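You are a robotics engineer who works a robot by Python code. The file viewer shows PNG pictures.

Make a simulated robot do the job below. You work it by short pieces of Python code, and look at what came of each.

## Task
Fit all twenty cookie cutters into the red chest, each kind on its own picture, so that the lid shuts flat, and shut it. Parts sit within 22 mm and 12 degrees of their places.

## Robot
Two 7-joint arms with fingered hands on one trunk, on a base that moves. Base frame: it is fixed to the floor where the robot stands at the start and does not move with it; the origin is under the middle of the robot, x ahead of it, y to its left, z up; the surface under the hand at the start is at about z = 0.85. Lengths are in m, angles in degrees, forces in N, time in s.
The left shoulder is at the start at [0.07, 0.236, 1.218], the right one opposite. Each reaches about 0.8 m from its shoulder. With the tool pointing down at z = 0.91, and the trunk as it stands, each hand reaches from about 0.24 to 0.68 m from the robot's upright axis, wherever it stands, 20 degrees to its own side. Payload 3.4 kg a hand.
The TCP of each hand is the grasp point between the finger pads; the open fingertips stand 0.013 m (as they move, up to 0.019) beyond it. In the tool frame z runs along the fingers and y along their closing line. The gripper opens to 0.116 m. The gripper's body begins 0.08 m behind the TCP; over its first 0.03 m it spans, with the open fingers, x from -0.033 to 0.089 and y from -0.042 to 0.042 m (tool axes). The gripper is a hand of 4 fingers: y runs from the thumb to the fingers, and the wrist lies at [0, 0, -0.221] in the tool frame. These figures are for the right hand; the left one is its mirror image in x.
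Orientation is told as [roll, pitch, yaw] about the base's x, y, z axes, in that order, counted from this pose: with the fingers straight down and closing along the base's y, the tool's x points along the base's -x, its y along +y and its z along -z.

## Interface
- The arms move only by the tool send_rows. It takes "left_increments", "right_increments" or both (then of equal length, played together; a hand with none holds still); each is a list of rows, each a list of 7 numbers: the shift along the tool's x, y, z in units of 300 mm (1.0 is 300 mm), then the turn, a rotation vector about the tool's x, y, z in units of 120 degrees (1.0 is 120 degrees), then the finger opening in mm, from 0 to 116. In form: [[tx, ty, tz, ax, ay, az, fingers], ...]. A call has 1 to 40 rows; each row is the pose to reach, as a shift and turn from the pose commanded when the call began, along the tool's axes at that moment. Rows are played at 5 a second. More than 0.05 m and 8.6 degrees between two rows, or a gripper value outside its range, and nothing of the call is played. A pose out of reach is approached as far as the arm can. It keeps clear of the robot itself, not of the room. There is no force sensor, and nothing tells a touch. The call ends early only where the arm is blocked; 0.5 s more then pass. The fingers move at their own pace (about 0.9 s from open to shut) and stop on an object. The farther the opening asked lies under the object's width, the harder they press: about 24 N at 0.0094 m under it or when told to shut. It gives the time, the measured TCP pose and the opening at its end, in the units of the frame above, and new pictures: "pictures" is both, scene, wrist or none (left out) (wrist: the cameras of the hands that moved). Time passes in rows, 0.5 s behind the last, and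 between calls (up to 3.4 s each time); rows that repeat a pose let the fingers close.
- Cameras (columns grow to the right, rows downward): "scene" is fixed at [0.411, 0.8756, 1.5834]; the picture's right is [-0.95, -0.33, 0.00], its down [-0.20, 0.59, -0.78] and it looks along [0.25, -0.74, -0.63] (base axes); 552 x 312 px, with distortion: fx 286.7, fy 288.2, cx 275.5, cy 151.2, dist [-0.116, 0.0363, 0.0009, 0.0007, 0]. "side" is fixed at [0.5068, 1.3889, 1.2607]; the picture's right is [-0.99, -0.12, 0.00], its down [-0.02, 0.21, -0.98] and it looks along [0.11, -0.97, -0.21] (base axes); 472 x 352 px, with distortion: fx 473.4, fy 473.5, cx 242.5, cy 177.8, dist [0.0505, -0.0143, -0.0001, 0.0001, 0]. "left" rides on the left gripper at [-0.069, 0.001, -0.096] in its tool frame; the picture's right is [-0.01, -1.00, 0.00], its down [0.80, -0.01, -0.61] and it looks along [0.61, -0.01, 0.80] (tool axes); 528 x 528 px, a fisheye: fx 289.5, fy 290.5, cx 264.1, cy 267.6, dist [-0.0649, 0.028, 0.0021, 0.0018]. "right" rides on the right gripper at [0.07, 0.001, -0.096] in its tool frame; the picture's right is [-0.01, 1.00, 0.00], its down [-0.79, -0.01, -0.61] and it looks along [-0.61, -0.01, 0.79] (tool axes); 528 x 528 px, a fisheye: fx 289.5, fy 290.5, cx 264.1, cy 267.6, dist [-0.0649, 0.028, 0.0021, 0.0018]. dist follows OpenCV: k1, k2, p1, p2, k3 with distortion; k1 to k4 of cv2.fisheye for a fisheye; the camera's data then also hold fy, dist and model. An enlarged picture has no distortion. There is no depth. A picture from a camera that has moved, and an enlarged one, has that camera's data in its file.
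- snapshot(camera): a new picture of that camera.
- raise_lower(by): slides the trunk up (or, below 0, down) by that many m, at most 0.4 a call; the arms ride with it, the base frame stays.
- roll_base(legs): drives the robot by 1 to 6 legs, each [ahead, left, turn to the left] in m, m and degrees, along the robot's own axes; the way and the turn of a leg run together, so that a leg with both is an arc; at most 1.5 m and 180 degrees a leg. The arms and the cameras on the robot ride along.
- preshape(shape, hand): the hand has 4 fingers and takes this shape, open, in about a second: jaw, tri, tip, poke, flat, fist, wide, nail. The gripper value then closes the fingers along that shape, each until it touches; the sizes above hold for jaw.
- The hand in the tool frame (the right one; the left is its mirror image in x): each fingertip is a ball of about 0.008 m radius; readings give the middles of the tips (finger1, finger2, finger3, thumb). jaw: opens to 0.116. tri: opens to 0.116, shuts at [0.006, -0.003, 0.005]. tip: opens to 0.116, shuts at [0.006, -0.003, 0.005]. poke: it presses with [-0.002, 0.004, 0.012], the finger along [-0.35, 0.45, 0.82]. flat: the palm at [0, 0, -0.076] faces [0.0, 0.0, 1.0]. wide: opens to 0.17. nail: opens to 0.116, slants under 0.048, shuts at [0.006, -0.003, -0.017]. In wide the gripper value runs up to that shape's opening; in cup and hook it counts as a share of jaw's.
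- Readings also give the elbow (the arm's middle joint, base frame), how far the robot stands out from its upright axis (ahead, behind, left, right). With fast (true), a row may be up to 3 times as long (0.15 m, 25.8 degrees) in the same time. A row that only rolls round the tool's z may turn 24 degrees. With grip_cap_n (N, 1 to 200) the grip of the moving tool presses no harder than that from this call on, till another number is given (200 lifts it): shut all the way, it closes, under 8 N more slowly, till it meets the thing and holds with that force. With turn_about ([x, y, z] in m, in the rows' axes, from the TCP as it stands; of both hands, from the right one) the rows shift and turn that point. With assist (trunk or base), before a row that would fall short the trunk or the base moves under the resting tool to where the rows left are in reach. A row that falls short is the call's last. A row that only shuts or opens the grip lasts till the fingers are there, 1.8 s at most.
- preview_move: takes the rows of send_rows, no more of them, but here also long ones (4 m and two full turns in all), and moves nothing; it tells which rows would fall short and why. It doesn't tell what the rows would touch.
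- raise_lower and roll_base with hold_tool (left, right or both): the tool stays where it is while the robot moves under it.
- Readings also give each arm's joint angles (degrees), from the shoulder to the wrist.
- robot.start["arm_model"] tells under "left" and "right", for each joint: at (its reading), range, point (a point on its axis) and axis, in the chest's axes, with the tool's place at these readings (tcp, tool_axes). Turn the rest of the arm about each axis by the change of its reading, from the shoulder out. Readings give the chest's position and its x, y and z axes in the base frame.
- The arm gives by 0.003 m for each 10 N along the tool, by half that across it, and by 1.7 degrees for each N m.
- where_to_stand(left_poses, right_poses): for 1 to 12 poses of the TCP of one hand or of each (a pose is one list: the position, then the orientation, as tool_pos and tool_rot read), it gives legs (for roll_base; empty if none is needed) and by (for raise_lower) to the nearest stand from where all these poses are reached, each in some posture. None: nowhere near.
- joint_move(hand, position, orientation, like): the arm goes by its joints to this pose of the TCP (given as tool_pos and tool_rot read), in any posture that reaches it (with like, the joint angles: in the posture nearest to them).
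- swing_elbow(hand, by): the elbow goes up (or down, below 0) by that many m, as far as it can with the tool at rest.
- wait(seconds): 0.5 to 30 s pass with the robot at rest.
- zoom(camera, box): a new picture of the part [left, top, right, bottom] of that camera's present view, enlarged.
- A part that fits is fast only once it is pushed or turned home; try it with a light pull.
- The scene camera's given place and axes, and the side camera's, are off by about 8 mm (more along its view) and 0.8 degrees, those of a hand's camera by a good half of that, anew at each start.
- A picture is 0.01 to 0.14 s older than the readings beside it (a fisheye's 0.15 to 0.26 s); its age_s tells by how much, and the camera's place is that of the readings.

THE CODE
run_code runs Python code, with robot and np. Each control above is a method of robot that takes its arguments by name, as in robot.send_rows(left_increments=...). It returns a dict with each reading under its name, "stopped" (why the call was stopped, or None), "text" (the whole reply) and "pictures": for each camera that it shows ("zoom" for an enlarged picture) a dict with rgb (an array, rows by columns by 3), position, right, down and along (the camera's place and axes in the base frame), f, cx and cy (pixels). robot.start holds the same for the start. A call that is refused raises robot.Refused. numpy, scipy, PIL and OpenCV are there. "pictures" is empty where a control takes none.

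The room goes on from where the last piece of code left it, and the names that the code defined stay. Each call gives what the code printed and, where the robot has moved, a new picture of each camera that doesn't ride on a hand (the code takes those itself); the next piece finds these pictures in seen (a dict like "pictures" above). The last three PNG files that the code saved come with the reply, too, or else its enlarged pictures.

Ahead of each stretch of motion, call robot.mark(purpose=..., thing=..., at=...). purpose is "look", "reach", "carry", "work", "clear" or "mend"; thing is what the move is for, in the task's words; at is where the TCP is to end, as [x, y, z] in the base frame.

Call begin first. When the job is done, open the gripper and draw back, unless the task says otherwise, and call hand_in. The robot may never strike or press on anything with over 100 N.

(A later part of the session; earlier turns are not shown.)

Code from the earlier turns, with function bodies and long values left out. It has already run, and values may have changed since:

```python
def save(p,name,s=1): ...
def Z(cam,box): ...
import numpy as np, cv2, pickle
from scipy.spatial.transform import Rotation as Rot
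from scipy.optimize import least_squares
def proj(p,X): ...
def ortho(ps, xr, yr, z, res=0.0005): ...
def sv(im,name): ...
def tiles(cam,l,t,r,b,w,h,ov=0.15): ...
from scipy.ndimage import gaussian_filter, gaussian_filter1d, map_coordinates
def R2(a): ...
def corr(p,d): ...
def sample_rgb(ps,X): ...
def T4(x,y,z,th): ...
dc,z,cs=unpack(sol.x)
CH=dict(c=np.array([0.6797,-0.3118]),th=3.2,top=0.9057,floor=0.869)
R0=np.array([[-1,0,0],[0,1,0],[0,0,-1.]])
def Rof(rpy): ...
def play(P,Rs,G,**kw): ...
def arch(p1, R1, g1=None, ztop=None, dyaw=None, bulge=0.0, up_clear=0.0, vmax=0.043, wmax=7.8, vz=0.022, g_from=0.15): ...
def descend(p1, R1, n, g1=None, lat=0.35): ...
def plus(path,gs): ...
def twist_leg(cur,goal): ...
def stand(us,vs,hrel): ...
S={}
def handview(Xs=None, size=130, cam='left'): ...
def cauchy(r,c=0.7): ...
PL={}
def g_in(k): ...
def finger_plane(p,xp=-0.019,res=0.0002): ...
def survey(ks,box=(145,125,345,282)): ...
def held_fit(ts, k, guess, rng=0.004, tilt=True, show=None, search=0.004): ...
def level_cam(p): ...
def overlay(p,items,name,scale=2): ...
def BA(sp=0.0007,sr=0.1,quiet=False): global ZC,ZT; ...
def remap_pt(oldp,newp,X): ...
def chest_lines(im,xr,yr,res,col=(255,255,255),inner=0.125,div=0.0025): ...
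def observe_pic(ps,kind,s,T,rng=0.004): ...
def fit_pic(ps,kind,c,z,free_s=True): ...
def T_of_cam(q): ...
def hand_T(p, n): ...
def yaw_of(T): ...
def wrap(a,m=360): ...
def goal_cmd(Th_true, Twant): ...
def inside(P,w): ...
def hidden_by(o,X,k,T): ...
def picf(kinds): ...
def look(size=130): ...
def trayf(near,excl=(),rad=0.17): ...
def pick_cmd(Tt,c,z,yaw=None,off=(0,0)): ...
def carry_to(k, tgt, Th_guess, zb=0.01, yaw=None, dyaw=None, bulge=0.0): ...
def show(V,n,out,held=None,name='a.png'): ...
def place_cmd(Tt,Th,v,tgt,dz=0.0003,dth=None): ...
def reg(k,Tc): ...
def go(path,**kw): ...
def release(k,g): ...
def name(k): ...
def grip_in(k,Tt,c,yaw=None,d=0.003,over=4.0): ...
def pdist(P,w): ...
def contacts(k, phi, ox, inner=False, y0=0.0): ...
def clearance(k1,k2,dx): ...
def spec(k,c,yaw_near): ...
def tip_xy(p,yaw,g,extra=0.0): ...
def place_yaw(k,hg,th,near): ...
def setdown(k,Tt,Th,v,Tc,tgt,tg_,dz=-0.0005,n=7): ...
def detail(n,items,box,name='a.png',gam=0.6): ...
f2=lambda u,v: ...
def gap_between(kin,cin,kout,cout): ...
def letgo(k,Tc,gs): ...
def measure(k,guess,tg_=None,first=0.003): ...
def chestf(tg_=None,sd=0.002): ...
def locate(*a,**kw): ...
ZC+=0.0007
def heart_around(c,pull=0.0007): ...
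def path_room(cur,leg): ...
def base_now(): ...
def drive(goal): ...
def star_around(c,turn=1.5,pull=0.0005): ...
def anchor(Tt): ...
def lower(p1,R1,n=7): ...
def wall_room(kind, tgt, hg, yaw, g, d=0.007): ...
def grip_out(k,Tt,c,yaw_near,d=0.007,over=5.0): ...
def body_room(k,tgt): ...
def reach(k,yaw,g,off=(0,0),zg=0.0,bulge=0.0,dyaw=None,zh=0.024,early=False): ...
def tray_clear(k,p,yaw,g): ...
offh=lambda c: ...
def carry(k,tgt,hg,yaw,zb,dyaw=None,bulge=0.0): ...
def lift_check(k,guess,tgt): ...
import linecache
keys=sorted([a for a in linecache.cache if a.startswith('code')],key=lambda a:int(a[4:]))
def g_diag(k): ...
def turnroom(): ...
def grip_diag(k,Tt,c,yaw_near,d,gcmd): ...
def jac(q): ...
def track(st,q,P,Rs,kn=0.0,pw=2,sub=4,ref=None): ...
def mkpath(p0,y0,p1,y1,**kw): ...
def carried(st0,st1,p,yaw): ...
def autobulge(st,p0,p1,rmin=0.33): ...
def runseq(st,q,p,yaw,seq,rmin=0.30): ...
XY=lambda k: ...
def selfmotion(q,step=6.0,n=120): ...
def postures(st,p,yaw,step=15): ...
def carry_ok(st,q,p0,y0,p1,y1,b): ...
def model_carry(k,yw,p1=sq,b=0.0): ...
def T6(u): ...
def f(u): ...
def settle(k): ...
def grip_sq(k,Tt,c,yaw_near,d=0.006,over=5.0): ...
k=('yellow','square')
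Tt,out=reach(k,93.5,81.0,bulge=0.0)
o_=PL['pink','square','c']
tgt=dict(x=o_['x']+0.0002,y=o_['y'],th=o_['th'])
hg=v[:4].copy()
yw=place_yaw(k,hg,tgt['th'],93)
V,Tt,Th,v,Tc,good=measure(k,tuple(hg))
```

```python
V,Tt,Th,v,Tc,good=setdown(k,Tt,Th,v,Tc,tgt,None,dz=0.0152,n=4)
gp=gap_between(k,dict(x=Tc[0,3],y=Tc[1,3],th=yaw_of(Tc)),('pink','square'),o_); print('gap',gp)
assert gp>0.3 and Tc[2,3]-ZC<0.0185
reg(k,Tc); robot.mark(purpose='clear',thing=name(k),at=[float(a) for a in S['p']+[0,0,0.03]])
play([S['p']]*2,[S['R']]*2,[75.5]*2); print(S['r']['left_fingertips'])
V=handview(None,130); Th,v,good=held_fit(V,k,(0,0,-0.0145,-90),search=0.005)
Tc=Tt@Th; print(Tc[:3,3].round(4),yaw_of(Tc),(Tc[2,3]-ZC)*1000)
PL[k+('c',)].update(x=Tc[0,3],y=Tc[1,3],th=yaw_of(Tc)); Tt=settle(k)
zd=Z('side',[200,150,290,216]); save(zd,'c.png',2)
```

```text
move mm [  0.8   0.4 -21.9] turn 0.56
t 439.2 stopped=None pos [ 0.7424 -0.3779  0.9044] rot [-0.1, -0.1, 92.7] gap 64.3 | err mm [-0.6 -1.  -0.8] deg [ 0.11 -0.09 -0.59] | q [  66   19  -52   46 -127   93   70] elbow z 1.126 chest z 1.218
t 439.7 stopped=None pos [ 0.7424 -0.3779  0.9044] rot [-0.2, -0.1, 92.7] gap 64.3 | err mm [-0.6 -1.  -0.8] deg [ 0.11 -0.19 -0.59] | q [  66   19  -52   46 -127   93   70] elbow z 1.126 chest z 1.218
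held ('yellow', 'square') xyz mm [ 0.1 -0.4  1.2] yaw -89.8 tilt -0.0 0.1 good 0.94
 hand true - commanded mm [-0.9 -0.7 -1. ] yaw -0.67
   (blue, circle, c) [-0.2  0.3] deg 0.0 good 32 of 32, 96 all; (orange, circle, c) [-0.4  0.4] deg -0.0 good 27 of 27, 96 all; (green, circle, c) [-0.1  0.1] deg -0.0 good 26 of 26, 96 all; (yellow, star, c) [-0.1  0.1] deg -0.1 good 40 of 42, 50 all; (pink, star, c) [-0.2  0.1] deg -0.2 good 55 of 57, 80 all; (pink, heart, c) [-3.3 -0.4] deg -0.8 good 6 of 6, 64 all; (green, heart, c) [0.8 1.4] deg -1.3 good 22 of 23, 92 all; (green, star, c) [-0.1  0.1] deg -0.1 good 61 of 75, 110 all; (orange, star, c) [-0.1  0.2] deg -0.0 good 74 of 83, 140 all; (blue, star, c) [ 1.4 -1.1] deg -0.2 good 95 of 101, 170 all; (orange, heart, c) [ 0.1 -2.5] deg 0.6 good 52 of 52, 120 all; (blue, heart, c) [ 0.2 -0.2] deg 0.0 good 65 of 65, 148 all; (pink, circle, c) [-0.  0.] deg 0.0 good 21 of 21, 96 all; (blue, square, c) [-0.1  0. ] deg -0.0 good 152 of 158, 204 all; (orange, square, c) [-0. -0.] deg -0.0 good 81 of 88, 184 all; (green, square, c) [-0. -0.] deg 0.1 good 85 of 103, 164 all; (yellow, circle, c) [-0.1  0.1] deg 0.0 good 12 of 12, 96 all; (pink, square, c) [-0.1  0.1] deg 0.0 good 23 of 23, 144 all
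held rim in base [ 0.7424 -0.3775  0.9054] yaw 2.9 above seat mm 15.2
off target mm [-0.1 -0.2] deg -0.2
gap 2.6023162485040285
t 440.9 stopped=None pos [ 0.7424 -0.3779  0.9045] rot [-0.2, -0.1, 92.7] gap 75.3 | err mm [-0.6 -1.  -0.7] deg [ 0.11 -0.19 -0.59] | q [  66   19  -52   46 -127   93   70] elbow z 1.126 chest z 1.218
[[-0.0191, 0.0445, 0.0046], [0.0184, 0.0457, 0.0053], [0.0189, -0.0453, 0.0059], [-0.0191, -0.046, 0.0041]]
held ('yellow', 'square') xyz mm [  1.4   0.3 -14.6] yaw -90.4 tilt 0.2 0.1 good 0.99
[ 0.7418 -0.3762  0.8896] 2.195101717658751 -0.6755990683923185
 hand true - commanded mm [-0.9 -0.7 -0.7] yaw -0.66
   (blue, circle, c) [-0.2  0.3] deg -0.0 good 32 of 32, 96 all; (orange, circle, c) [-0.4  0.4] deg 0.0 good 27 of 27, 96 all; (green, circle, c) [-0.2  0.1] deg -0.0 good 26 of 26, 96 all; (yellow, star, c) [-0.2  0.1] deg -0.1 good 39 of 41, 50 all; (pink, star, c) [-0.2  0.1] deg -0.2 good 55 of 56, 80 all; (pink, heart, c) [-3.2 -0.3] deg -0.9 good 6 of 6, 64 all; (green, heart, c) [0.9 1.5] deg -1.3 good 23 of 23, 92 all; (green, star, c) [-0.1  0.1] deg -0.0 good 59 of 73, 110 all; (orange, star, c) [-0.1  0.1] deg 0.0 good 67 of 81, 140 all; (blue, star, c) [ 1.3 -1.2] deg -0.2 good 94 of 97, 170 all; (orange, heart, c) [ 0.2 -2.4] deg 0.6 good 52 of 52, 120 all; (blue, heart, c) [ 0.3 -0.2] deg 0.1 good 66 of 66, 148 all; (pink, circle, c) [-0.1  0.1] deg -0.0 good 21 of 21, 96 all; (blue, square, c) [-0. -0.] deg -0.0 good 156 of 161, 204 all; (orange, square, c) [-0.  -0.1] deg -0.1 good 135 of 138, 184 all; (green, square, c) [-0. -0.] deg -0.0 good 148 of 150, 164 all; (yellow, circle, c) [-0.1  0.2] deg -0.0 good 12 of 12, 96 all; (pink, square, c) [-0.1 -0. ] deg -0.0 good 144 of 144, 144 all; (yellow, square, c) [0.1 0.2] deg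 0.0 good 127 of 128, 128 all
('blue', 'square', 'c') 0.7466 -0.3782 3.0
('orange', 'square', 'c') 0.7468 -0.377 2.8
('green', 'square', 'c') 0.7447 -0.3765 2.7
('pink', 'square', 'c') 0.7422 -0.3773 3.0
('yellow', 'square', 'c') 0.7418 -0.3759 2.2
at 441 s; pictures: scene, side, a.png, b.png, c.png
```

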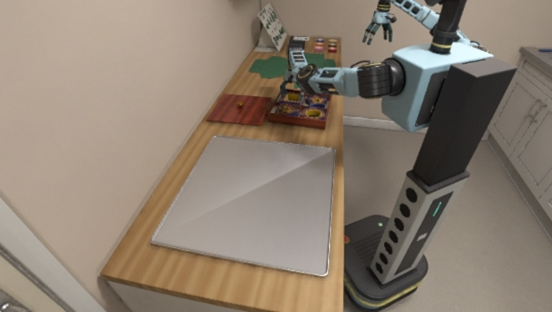

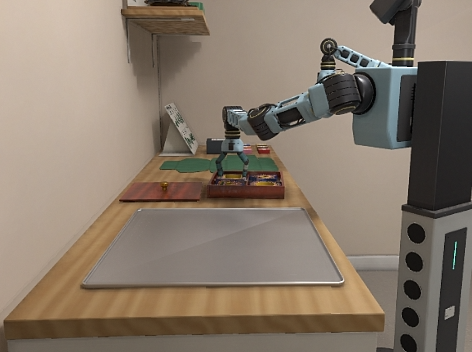

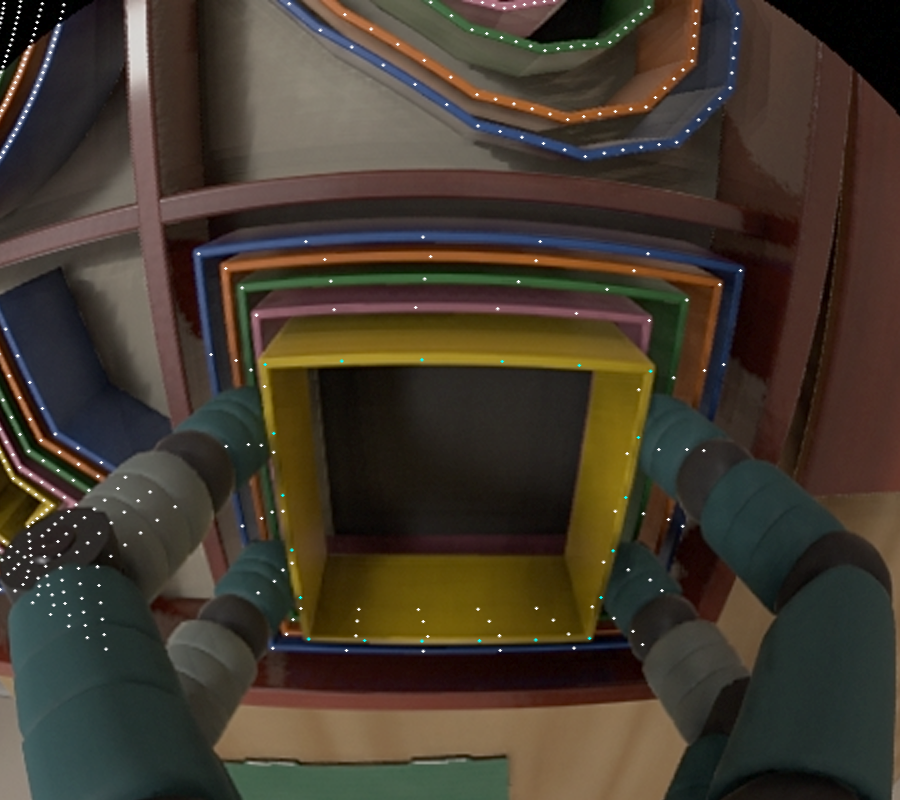

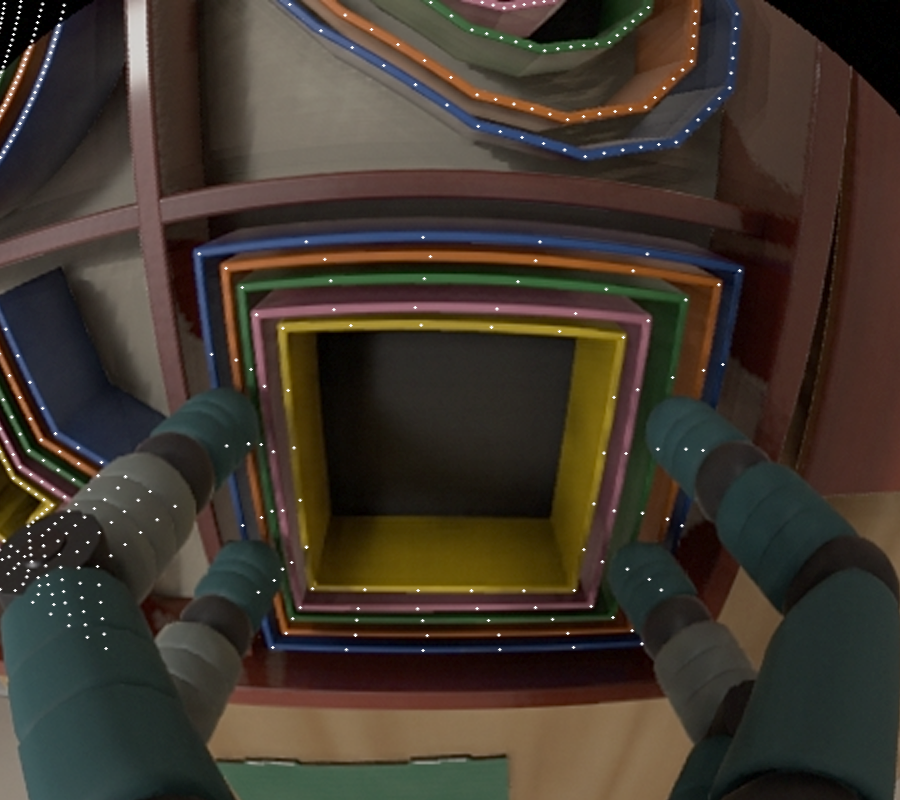

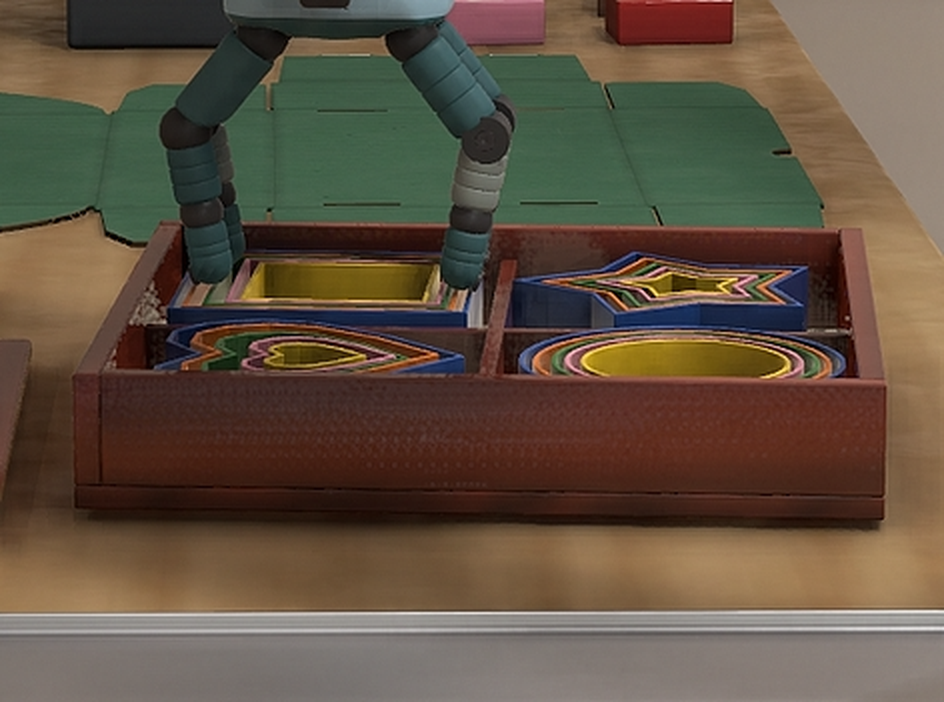

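```python
zk=Z('side',[145,170,185,200]); save(zk,'a.png',2)
zl=Z('side',[112,150,212,224]); save(zl,'b.png',2)
zs=Z('scene',[196,82,288,134]); save(zs,'c.png',2)
q_now=np.array(S['r']['left_joint angles']); bn=base_now(); st=np.r_[bn,1.217]
KN=np.array([0.972,-0.240])
for u,v_,h in [(-0.02,-0.15,-75),(-0.03,-0.2,-65),(-0.03,-0.25,-65),(-0.04,-0.25,-58),(-0.03,-0.3,-65),(-0.04,-0.3,-58),(-0.02,-0.22,-72),(-0.02,-0.33,-72)]:
    s1=np.r_[stand(u,v_,h),1.217]; p,yaw=carried(st,s1,[0.7424,-0.378,0.94],93)
    q=track(st,q_now,[np.array([0.7424,-0.378,0.94])],[Rof([0,0,93])])[0][-1]
    print((u,v_,h),'room',path_room(bn,twist_leg(bn,s1[:3])).min(),'hand after drive',p.round(2),round(yaw))
    for r_ in runseq(s1,q,p,yaw,[(KN,0.882,98.3),(CH['c'],0.925,93.3)],0.2)[0]: print('    ',r_)
```

```text
(-0.02, -0.15, -75) room 0.02 hand after drive [ 0.65 -0.66  0.94] 75
     ([33, 74, -33, 44, -100, 81, 39], 8, 13, 6, 0)
     ([11, 110, -35, 128, -88, 59, 99], 14, 16, 4, 0)
(-0.03, -0.2, -65) room 0.021 hand after drive [ 0.73 -0.66  0.94] 85
     ([38, 70, -35, 46, -105, 83, 34], 7, 14, 6, 0)
     ([16, 111, -41, 133, -91, 60, 93], 14, 10, 4, 0)
(-0.03, -0.25, -65) room 0.02 hand after drive [ 0.74 -0.71  0.94] 85
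     ([26, 80, -35, 51, -92, 78, 32], 8, 13, 6, 0)
     ([13, 127, -48, 139, -85, 44, 86], 14, 5, 4, 0)
(-0.04, -0.25, -58) room 0.024 hand after drive [ 0.78 -0.68  0.94] 92
     ([41, 68, -36, 45, -106, 84, 28], 7, 14, 6, 0)
     ([19, 116, -47, 137, -90, 55, 85], 14, 7, 4, 0)
(-0.03, -0.3, -65) room 0.019 hand after drive [ 0.74 -0.76  0.94] 85
     ([19, 89, -43, 54, -76, 70, 27], 9, 13, 6, 0)
     ([11, 138, -58, 142, -80, 31, 76], 14, 2, 4, 1)
(-0.04, -0.3, -58) room 0.024 hand after drive [ 0.79 -0.73  0.94] 92
     ([32, 75, -35, 48, -98, 80, 25], 8, 13, 6, 0)
     ([16, 130, -54, 140, -84, 41, 75], 14, 4, 4, 0)
(-0.02, -0.22, -72) room 0.017 hand after drive [ 0.68 -0.72  0.94] 78
     ([19, 87, -40, 54, -80, 72, 36], 8, 13, 6, 0)
     ([10, 127, -46, 138, -83, 42, 92], 13, 6, 4, 0)
(-0.02, -0.33, -72) room 0.013 hand after drive [ 0.7  -0.82  0.94] 78
     ([26, 101, -73, 59, -53, 59, 21], 10, 12, 6, 0)
     ([13, 143, -72, 141, -76, 25, 67], 14, 3, 4, 17)
at 441 s; pictures: a.png, b.png, c.png
```

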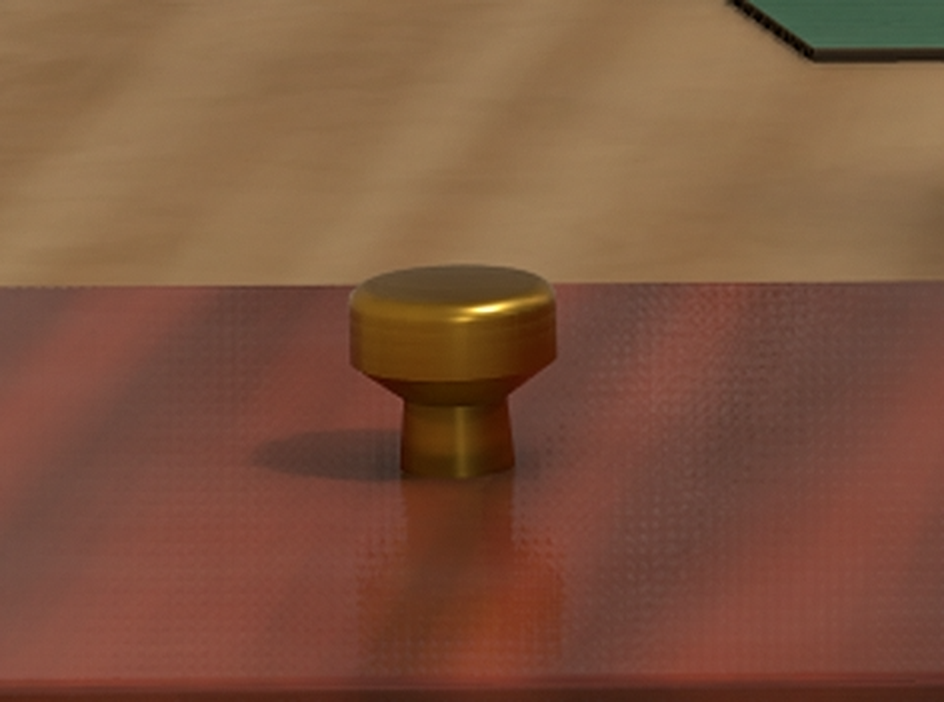

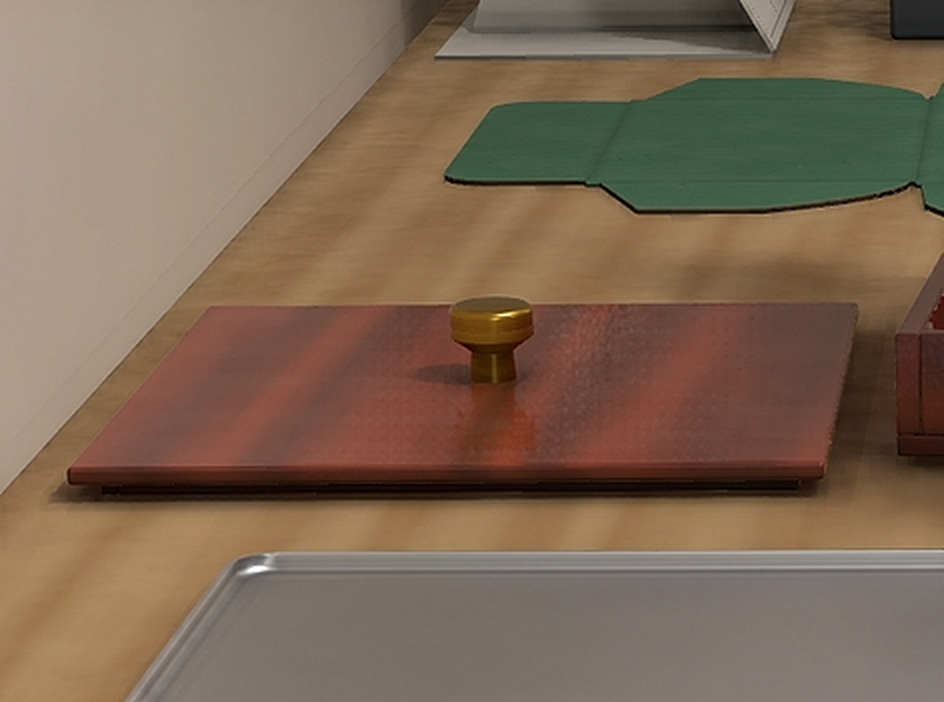

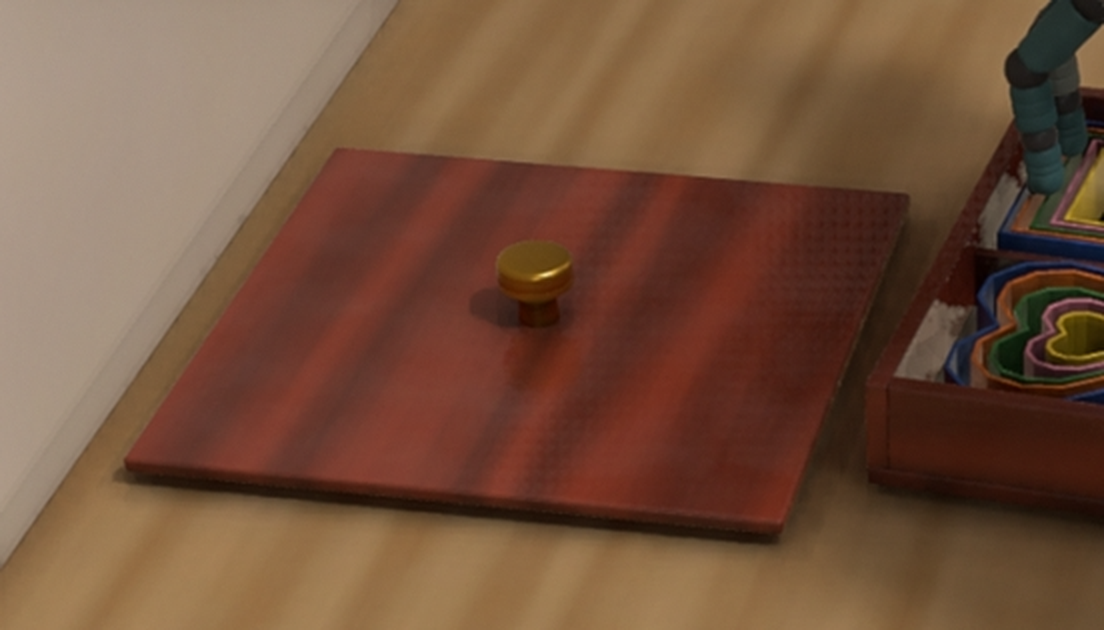

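```python
u2=lambda a:(np.array(a,float)+0.5)/2-0.5
def sqc(c,th,h,z): return np.c_[np.array([[1,-1],[-1,-1],[-1,1],[1,1]])*h@R2(th).T+c,np.full(4,z)]  # FR NR NL FL
pc_d=u2([(161,223),(862,229),(885,379),(74,375)]); pl_d=u2([(209,306),(857,303),(824,463),(68,468)]); pl_s=u2([(337,148),(909,194),(782,524),(126,461)])
qs=corr(zs,dc['scene']); print(dc['scene'])
def f(x):
    ds=x[:6]; L=sqc(x[6:8],x[8],x[9],x[10]); Cc=sqc(CH['c'],3.25,x[11],x[12]); kt=np.r_[x[6:8],x[13]][None]
    return np.r_[(proj(corr(zd,ds),Cc)-pc_d).ravel(),(proj(corr(zl,ds),L)-pl_d).ravel(),(proj(qs,L)-pl_s).ravel(),(proj(qs,Cc[3:])-u2([(868,381)])).ravel(),
      (proj(qs,kt)-u2([(534,259)])).ravel(),(proj(corr(zk,ds),kt)-u2([(453,284)])).ravel()*0.4,ds[:3]/0.008,ds[3:]/sc_,(x[12]-0.8990)/0.001]
import types
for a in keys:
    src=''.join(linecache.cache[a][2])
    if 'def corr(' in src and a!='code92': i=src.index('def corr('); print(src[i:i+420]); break
sc_=0.8 if abs(dc['scene'][3:]).max()>0.1 else 0.014
sol=least_squares(f,[0,0,0,0,0,0,0.972,-0.24,8.3,0.133,0.863,0.134,0.899,0.891],x_scale=[1e-3]*3+[sc_/8]*3+[1e-3,1e-3,0.1,1e-3,1e-3,1e-3,1e-3,1e-3]); print(sol.x.round(4)); print(sol.fun.round(1))
dc['side']=sol.x[:6]; LID=dict(c=sol.x[6:8],th=sol.x[8],h=sol.x[9],z=sol.x[10],kt=sol.x[13])
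qk=corr(zk,dc['side']); c0=proj(qk,np.array([[*LID['c'],LID['kt']],[*LID['c'],LID['z']],[LID['c'][0]+0.01*0.96,LID['c'][1]+0.01*0.28,LID['kt']]])); print((c0+0.5)*2-0.5)
```

```text
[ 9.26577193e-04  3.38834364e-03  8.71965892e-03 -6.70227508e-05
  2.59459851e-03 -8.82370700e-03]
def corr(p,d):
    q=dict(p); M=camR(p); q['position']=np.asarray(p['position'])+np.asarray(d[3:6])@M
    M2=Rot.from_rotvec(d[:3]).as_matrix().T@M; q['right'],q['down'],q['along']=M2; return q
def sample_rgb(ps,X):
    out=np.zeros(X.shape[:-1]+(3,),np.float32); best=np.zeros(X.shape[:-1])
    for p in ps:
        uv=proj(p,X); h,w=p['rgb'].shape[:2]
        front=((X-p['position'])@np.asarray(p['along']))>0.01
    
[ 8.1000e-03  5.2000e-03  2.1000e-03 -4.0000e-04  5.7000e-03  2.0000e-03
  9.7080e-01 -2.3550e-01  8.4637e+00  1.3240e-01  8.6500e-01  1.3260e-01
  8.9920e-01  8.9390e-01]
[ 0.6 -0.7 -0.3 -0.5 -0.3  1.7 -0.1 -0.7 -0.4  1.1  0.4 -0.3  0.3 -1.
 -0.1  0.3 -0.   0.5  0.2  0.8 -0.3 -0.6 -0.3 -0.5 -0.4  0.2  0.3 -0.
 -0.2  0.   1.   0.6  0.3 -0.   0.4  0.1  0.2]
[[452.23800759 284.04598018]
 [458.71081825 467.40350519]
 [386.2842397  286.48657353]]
at 441 s; pictures: none, as the robot has not moved
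```

```python
go(descend(S['p']+[0,0,0.035],S['R'],3))
robot.mark(purpose='reach',thing='lid of the red chest',at=[float(LID['c'][0]),float(LID['c'][1]),0.892])
drive(stand(-0.027,-0.175,-68))
P,Rs,G=arch(np.r_[LID['c'],0.916],Rof([0,0,LID['th']+90]),g1=30.0,ztop=max(0.94,S['p'][2]))
m=9; G=[S['g']+(30.0-S['g'])*min(1,(j+1)/m) for j in range(len(P))]
go((P,Rs,G)); V=look()
save(V[-1],'a.png',2)
zk=Z('side',[140,160,190,198]); save(zk,'b.png',2)
zs=Z('scene',[196,82,288,134]); save(zs,'c.png',2)
```

```text
t 442.0 stopped=None pos [ 0.7426 -0.3777  0.9408] rot [-0.2, 0.0, 92.7] gap 75.3 | err mm [-0.4 -0.8  0.6] deg [ 0.01 -0.2  -0.59] | q [  68   19  -49   49 -128   99   70] elbow z 1.136 chest z 1.218
leg [  0.157  -0.073 -11.145] least room 0.021
base [  0.191  -0.235 -59.945] off goal [-0.001 -0.    -0.245] shoulder u,v -0.028 -0.176 room 0.026
t 444.1 stopped=None pos [ 0.7008 -0.6562  0.9397] rot [-0.1, -0.2, 81.3] gap 75.3 | err mm [-0.8 -0.2 -0.5] deg [ 0.18 -0.13 -0.6 ] | q [  68   19  -49   49 -128   99   70] elbow z 1.136 chest z 1.217
t 448.3 stopped=None pos [ 0.9766 -0.238   0.9153] rot [0.1, -0.2, 97.6] gap 30.1 | err mm [ 5.8 -2.5 -0.7] deg [ 0.18  0.13 -0.86] | q [  40   73  -32   48 -106   88   37] elbow z 1.159 chest z 1.219
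t 448.8 stopped=None pos [ 0.9767 -0.238   0.9155] rot [0.1, -0.2, 97.6] gap 30.1 | err mm [ 5.9 -2.5 -0.5] deg [ 0.18  0.13 -0.86] | q [  40   73  -32   48 -106   88   36] elbow z 1.159 chest z 1.219
at 449 s; pictures: scene, side, a.png, b.png, c.png
```

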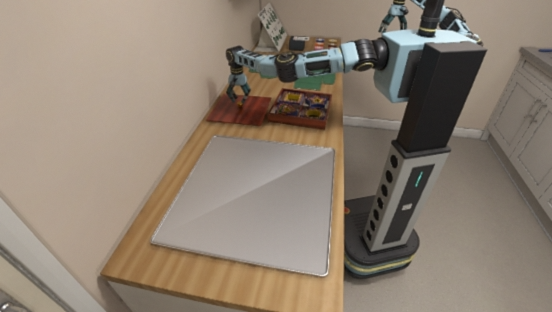

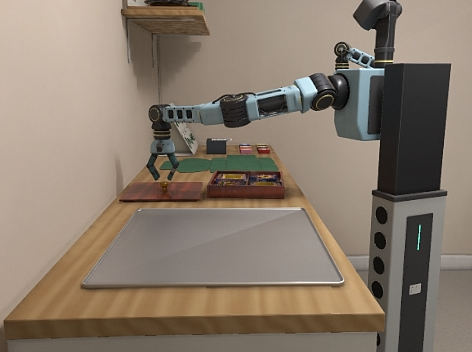

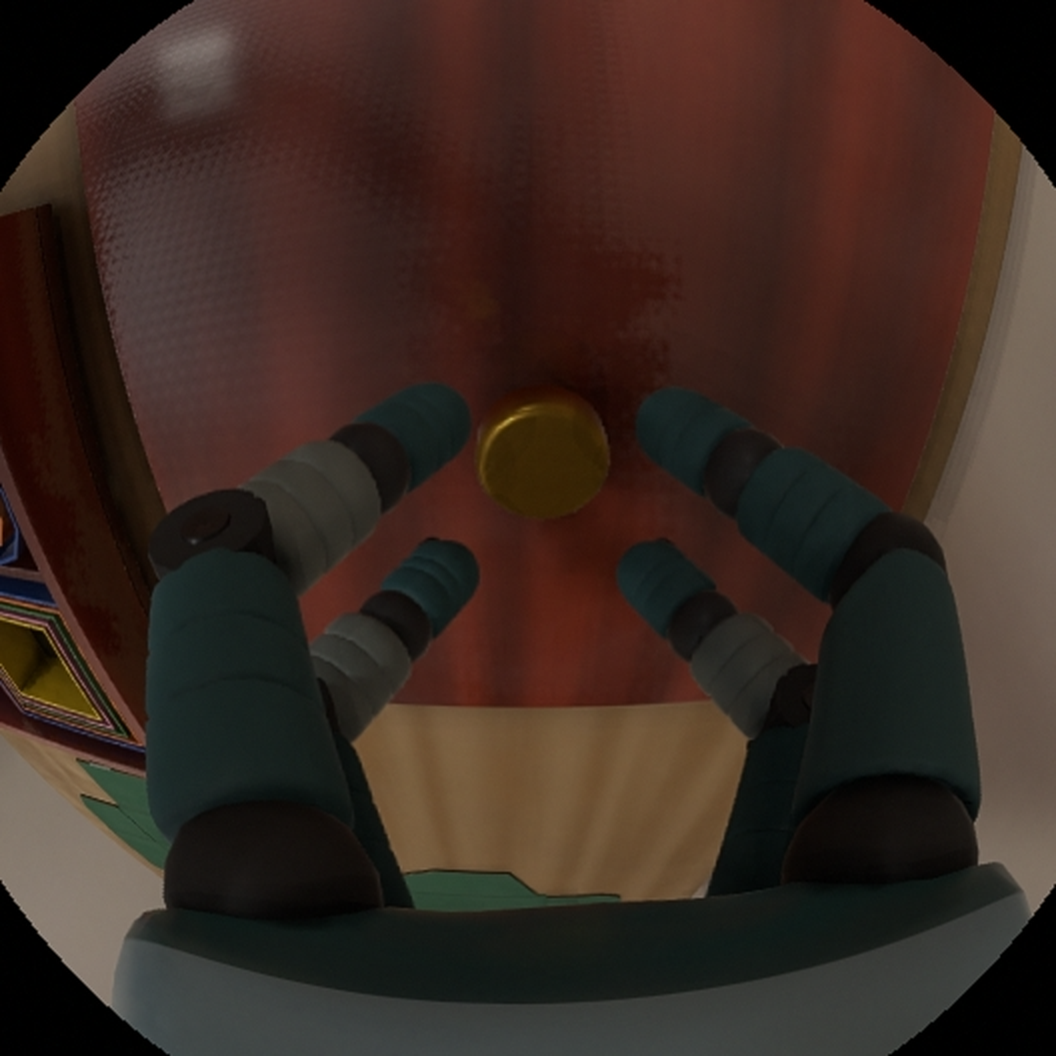

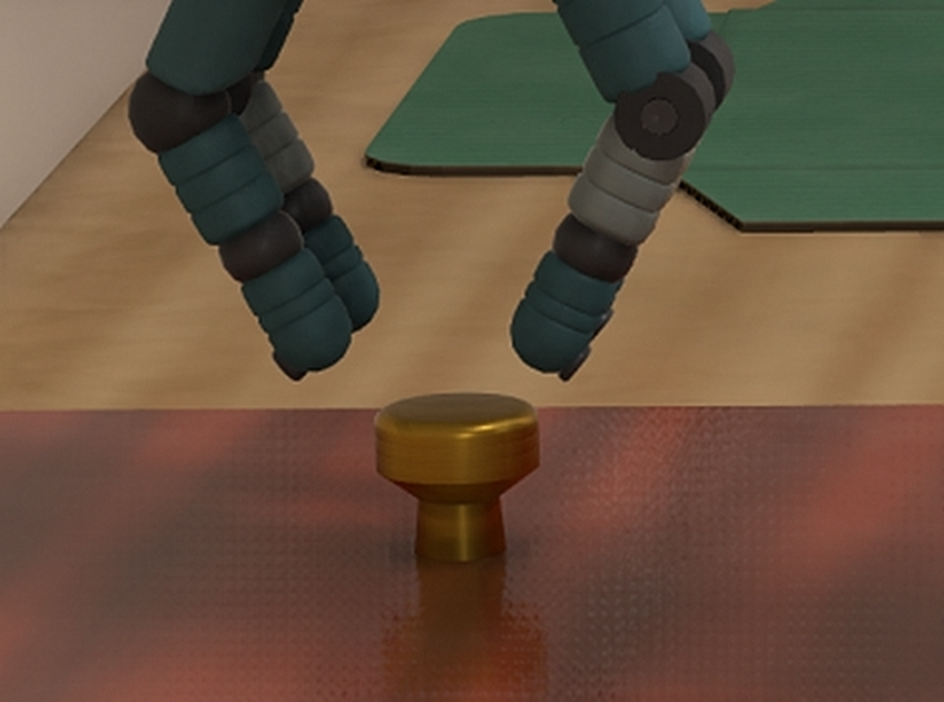

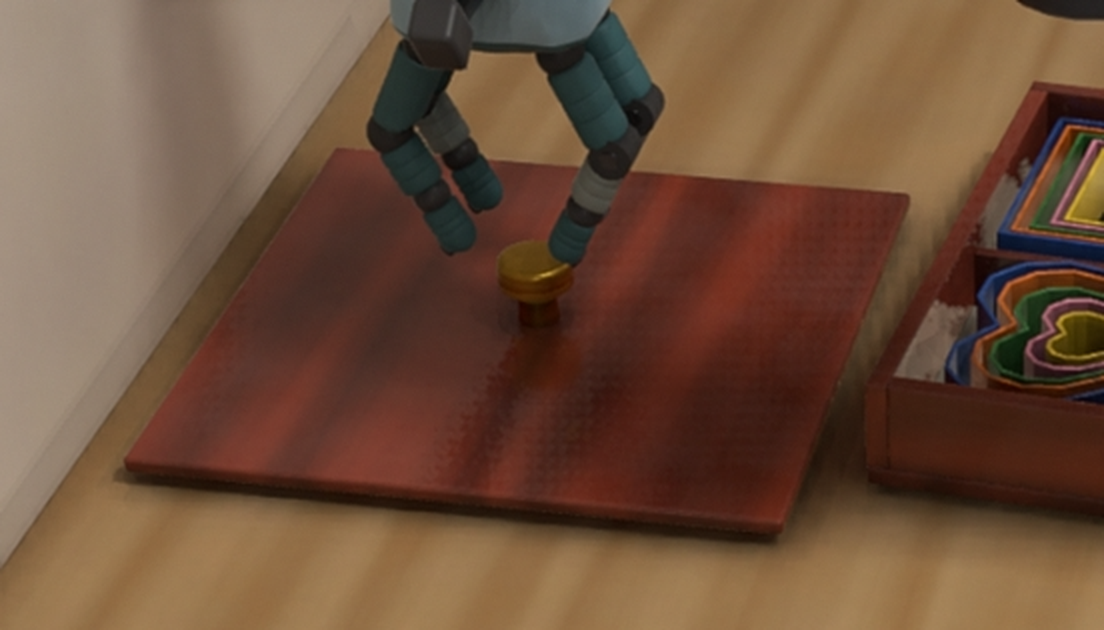

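```python
def hand_tiles(l=0,t=0,r_=528,b=400,size=130):
    p=robot.snapshot(camera='left')['pictures']['left']
    return tiles('left',l,t,r_,b,size,size,ov=0.12)+[p]
def redness(rgb):
    r,g_,b=[rgb[...,i].astype(float)+4 for i in range(3)]; return np.log(r/g_)
def lid_in_hand(V,guess,knob=True):
    tc=[corr(level_cam(p),dc['left']) for p in V]; o=tc[0]['position']; h=LID['h']; v=np.array(guess,float)
    def TT(v):
        T=T4(*v[:4]); T[:3,:3]=Rot.from_rotvec(np.radians([v[4],v[5],0])).as_matrix()@T[:3,:3]; return T
    t=np.linspace(-0.125,0.125,101); N=np.array([[1,0],[0,1],[-1,0],[0,-1]]); q=np.vstack([n*h+np.outer(t,[-n[1],n[0]]) for n in N]); n=np.repeat(N,len(t),0)
    a=np.radians(np.arange(0,360,5)); nk=np.c_[np.cos(a),np.sin(a)]; zk_=LID['kt']-LID['z']-0.0025
    for rg in (0.006,0.003,0.002):
        T=TT(v); d=np.arange(-rg-0.001,rg+0.001,0.0001); obs=[]
        for Q,Nn,zz,sgn in ((q,n,-0.0005,1),(nk*0.0157,nk,zk_,-1)):
            X=Q[:,None,None]+d[None,:,None,None]*Nn[:,None,None]+np.array([-.0005,0,.0005])[None,None,:,None]*np.c_[-Nn[:,1],Nn[:,0]][:,None,None]
            X=X@T[:3,:2].T+T[:3,3]+T[:3,2]*zz; rgb,ok=sample_rgb(tc,X); rgb=rgb.mean(2); ok=ok.all((1,2))
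            ch=redness(rgb) if sgn==1 else np.log((rgb[...,1]+4)/(rgb[...,2]+4))
            gr=-np.gradient(gaussian_filter1d(ch,3,axis=1),axis=1); gr[:,abs(d)>rg]=0; j=gr.argmax(1)
            ins=redness(rgb[:,0]); outs=redness(rgb[:,-1]); ok&=(gr.max(1)>0.008)&((ins>0.3)&(outs>0.02) if sgn==1 else (outs>0.3)&(Nn@(T[:3,:2].T@(T[:3,3]-o))>-0.01))
            Y=(Q+d[j][:,None]*Nn)@T[:3,:2].T+T[:3,3]+T[:3,2]*zz; obs.append((Y[ok]-o,Nn[ok],zz))
        def res(u):
            T=TT(u); ol=(o-T[:3,3])@T[:3,:3]; E=[]
            for m,(D,Nn,zz) in enumerate(obs):
                dl=D@T[:3,:3]; w=(ol+dl*((zz-ol[2])/dl[:,2])[:,None])[:,:2]
                E.append((w*Nn).sum(1)-h if m==0 else (np.linalg.norm(w,axis=1)-0.0157)*(2 if knob else 0))
            return E
        v=least_squares(lambda u:np.r_[cauchy(np.concatenate(res(u))/0.0004),u[4:6]*0.5],v,x_scale=[1e-3,1e-3,1e-3,1,1,1]).x
    E=res(v); print('lid in hand mm',(v[:3]*1000).round(1),'yaw %.2f tilt %.2f %.2f'%tuple(v[3:6]),'edge pts',[(int((abs(E[0][(obs[0][1]==m).all(1)])<0.0005).sum()),int((obs[0][1]==m).all(1).sum())) for m in N],'knob',int((abs(E[1])<0.001).sum()),len(E[1]),'mean',(E[1].mean()*500).round(2))
    im=cv2.resize(np.ascontiguousarray(V[-1]['rgb']),None,fx=2,fy=2,interpolation=cv2.INTER_CUBIC); im=(255*(im/255.)**0.7).astype(np.uint8); T=TT(v)
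    for Q,zz in ((q,0),(nk*0.0157,zk_)):
        for p_ in (proj(tc[-1],Q@T[:3,:2].T+T[:3,3]+T[:3,2]*zz)+0.5)*2-0.5: cv2.circle(im,tuple(int(x) for x in np.round(p_*16)),16,(0,255,255),-1,cv2.LINE_AA,4)
    sv(im[:850],'a.png'); return T,v
Vl=hand_tiles()
Tl,vl=lid_in_hand(Vl,(0.003,0.005,-0.0505,0.8,0,0))
o=ortho([corr(level_cam(p),dc['left']) for p in Vl],(-0.04,0.04),(-0.04,0.04),vl[2]+0.0265,res=0.0001); sv((255*(o/255.)**0.6).astype(np.uint8),'b.png')
```

```text
lid in hand mm [ -2.2   1.6 -52.4] yaw 0.70 tilt 0.05 0.14 edge pts [(72, 72), (62, 62), (55, 55), (63, 63)] knob 40 40 mean -0.08
at 449 s; pictures: a.png, b.png
```

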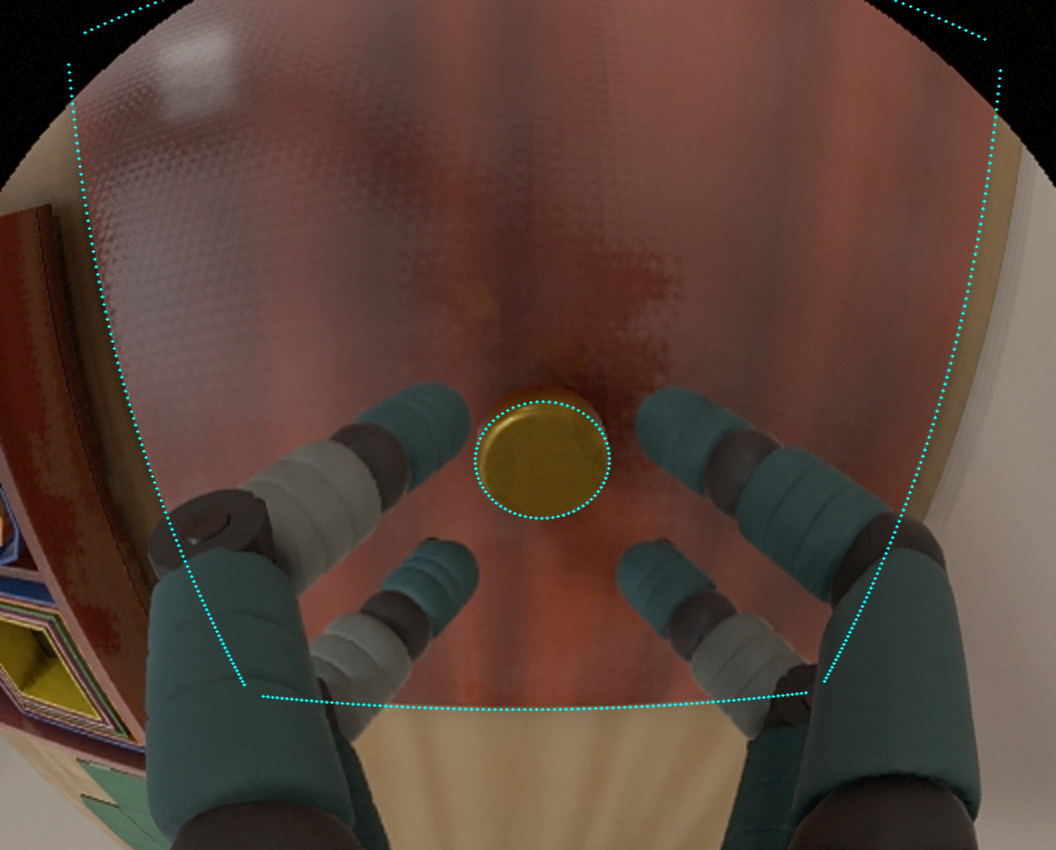

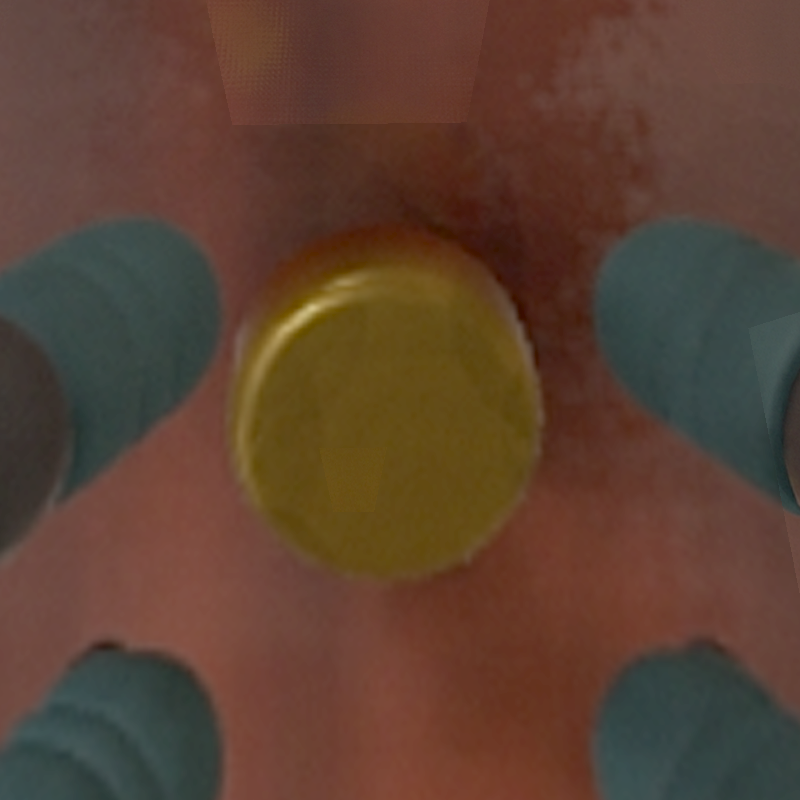

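```python
Rl=S['R']@R0.T
p1=S['p']+Rl@np.r_[vl[:2],0]+[0,0,vl[2]+0.027]; R1=Rot.from_euler('z',vl[3],degrees=True).as_matrix()@S['R']
r=play(*plus(descend(p1,R1,4),[0.0,0.0]),grip_cap_n=20); print(r['left_fingertips'])
Vl=hand_tiles(); Tl,vl=lid_in_hand(Vl,(0,0,-0.027,0,0,0),knob=False)
zk=Z('side',[140,160,190,198]); save(zk,'b.png',2)
```

```text
t 452.1 stopped=None pos [ 0.9745 -0.2398  0.891 ] rot [-0.2, 0.1, 98.6] gap 2.9 | err mm [ 5.  -1.9  0.4] deg [-0.07 -0.21 -0.56] | q [  37   71  -33   47 -105   84   37] elbow z 1.149 chest z 1.219
[[-0.0195, 0.0055, 0.004], [0.0187, 0.0079, 0.0035], [0.0188, -0.0106, 0.0025], [-0.0197, -0.0048, 0.003]]
lid in hand mm [  0.   -0.5 -27.5] yaw -0.29 tilt 0.38 -0.02 edge pts [(0, 0), (81, 81), (51, 51), (67, 67)] knob 16 16 mean 0.0
at 452 s; pictures: scene, side, a.png, b.png
```

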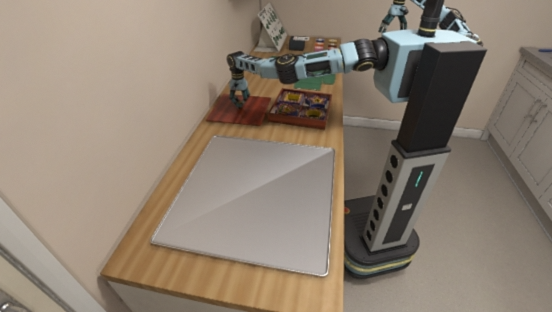

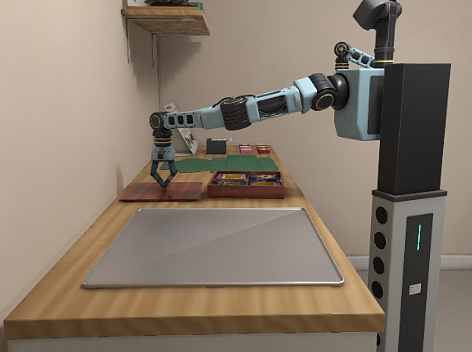

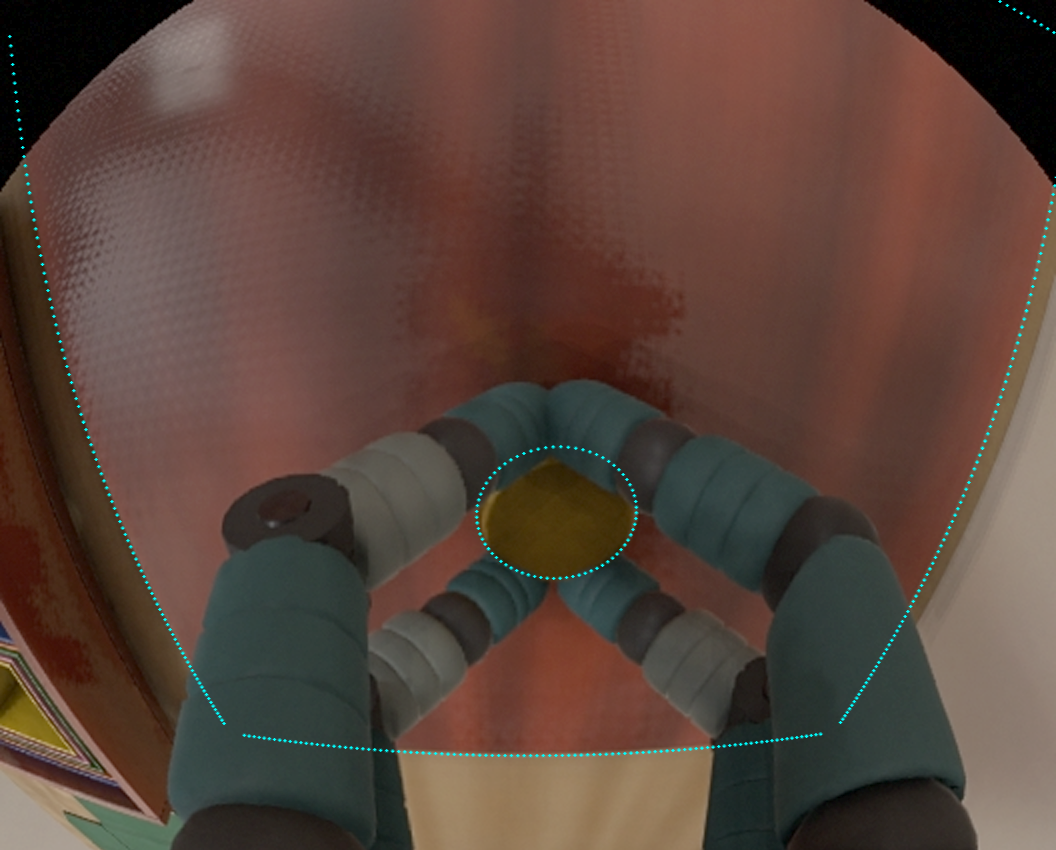

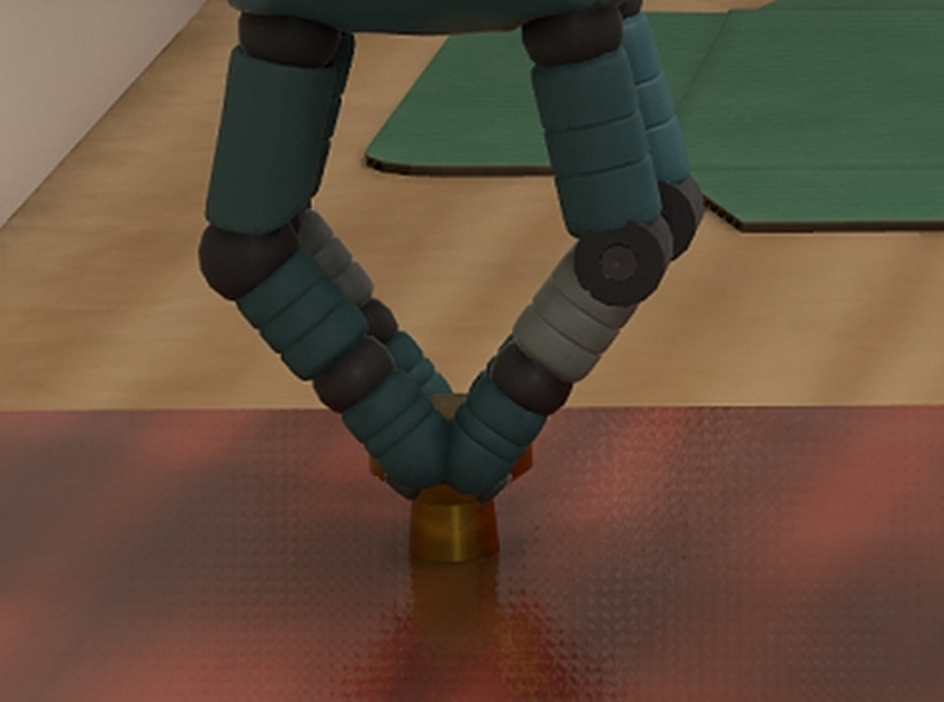

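```python
robot.mark(purpose='carry',thing='lid of the red chest',at=[float(CH['c'][0]),float(CH['c'][1]),0.933])
go(descend(S['p']+[0,0,0.02],S['R'],4)); print(S['r']['left_fingertips'])
Vl=hand_tiles(); Tl,vl=lid_in_hand(Vl,vl,knob=False)
zl=Z('side',[112,150,212,224]); save(zl,'b.png',2)
```

```text
t 453.4 stopped=None pos [ 0.9742 -0.2399  0.912 ] rot [-0.2, 0.1, 98.6] gap 2.4 | err mm [ 4.7 -2.   1.4] deg [-0.07 -0.21 -0.56] | q [  38   74  -32   50 -104   86   39] elbow z 1.159 chest z 1.217
[[-0.0195, 0.0055, 0.004], [0.0186, 0.0063, 0.0032], [0.0193, -0.0083, 0.0024], [-0.0208, -0.004, 0.0027]]
lid in hand mm [  0.6  -0.5 -27.4] yaw -0.23 tilt 0.83 0.16 edge pts [(0, 1), (65, 78), (50, 50), (68, 68)] knob 14 14 mean 0.0
at 453 s; pictures: scene, side, a.png, b.png
```

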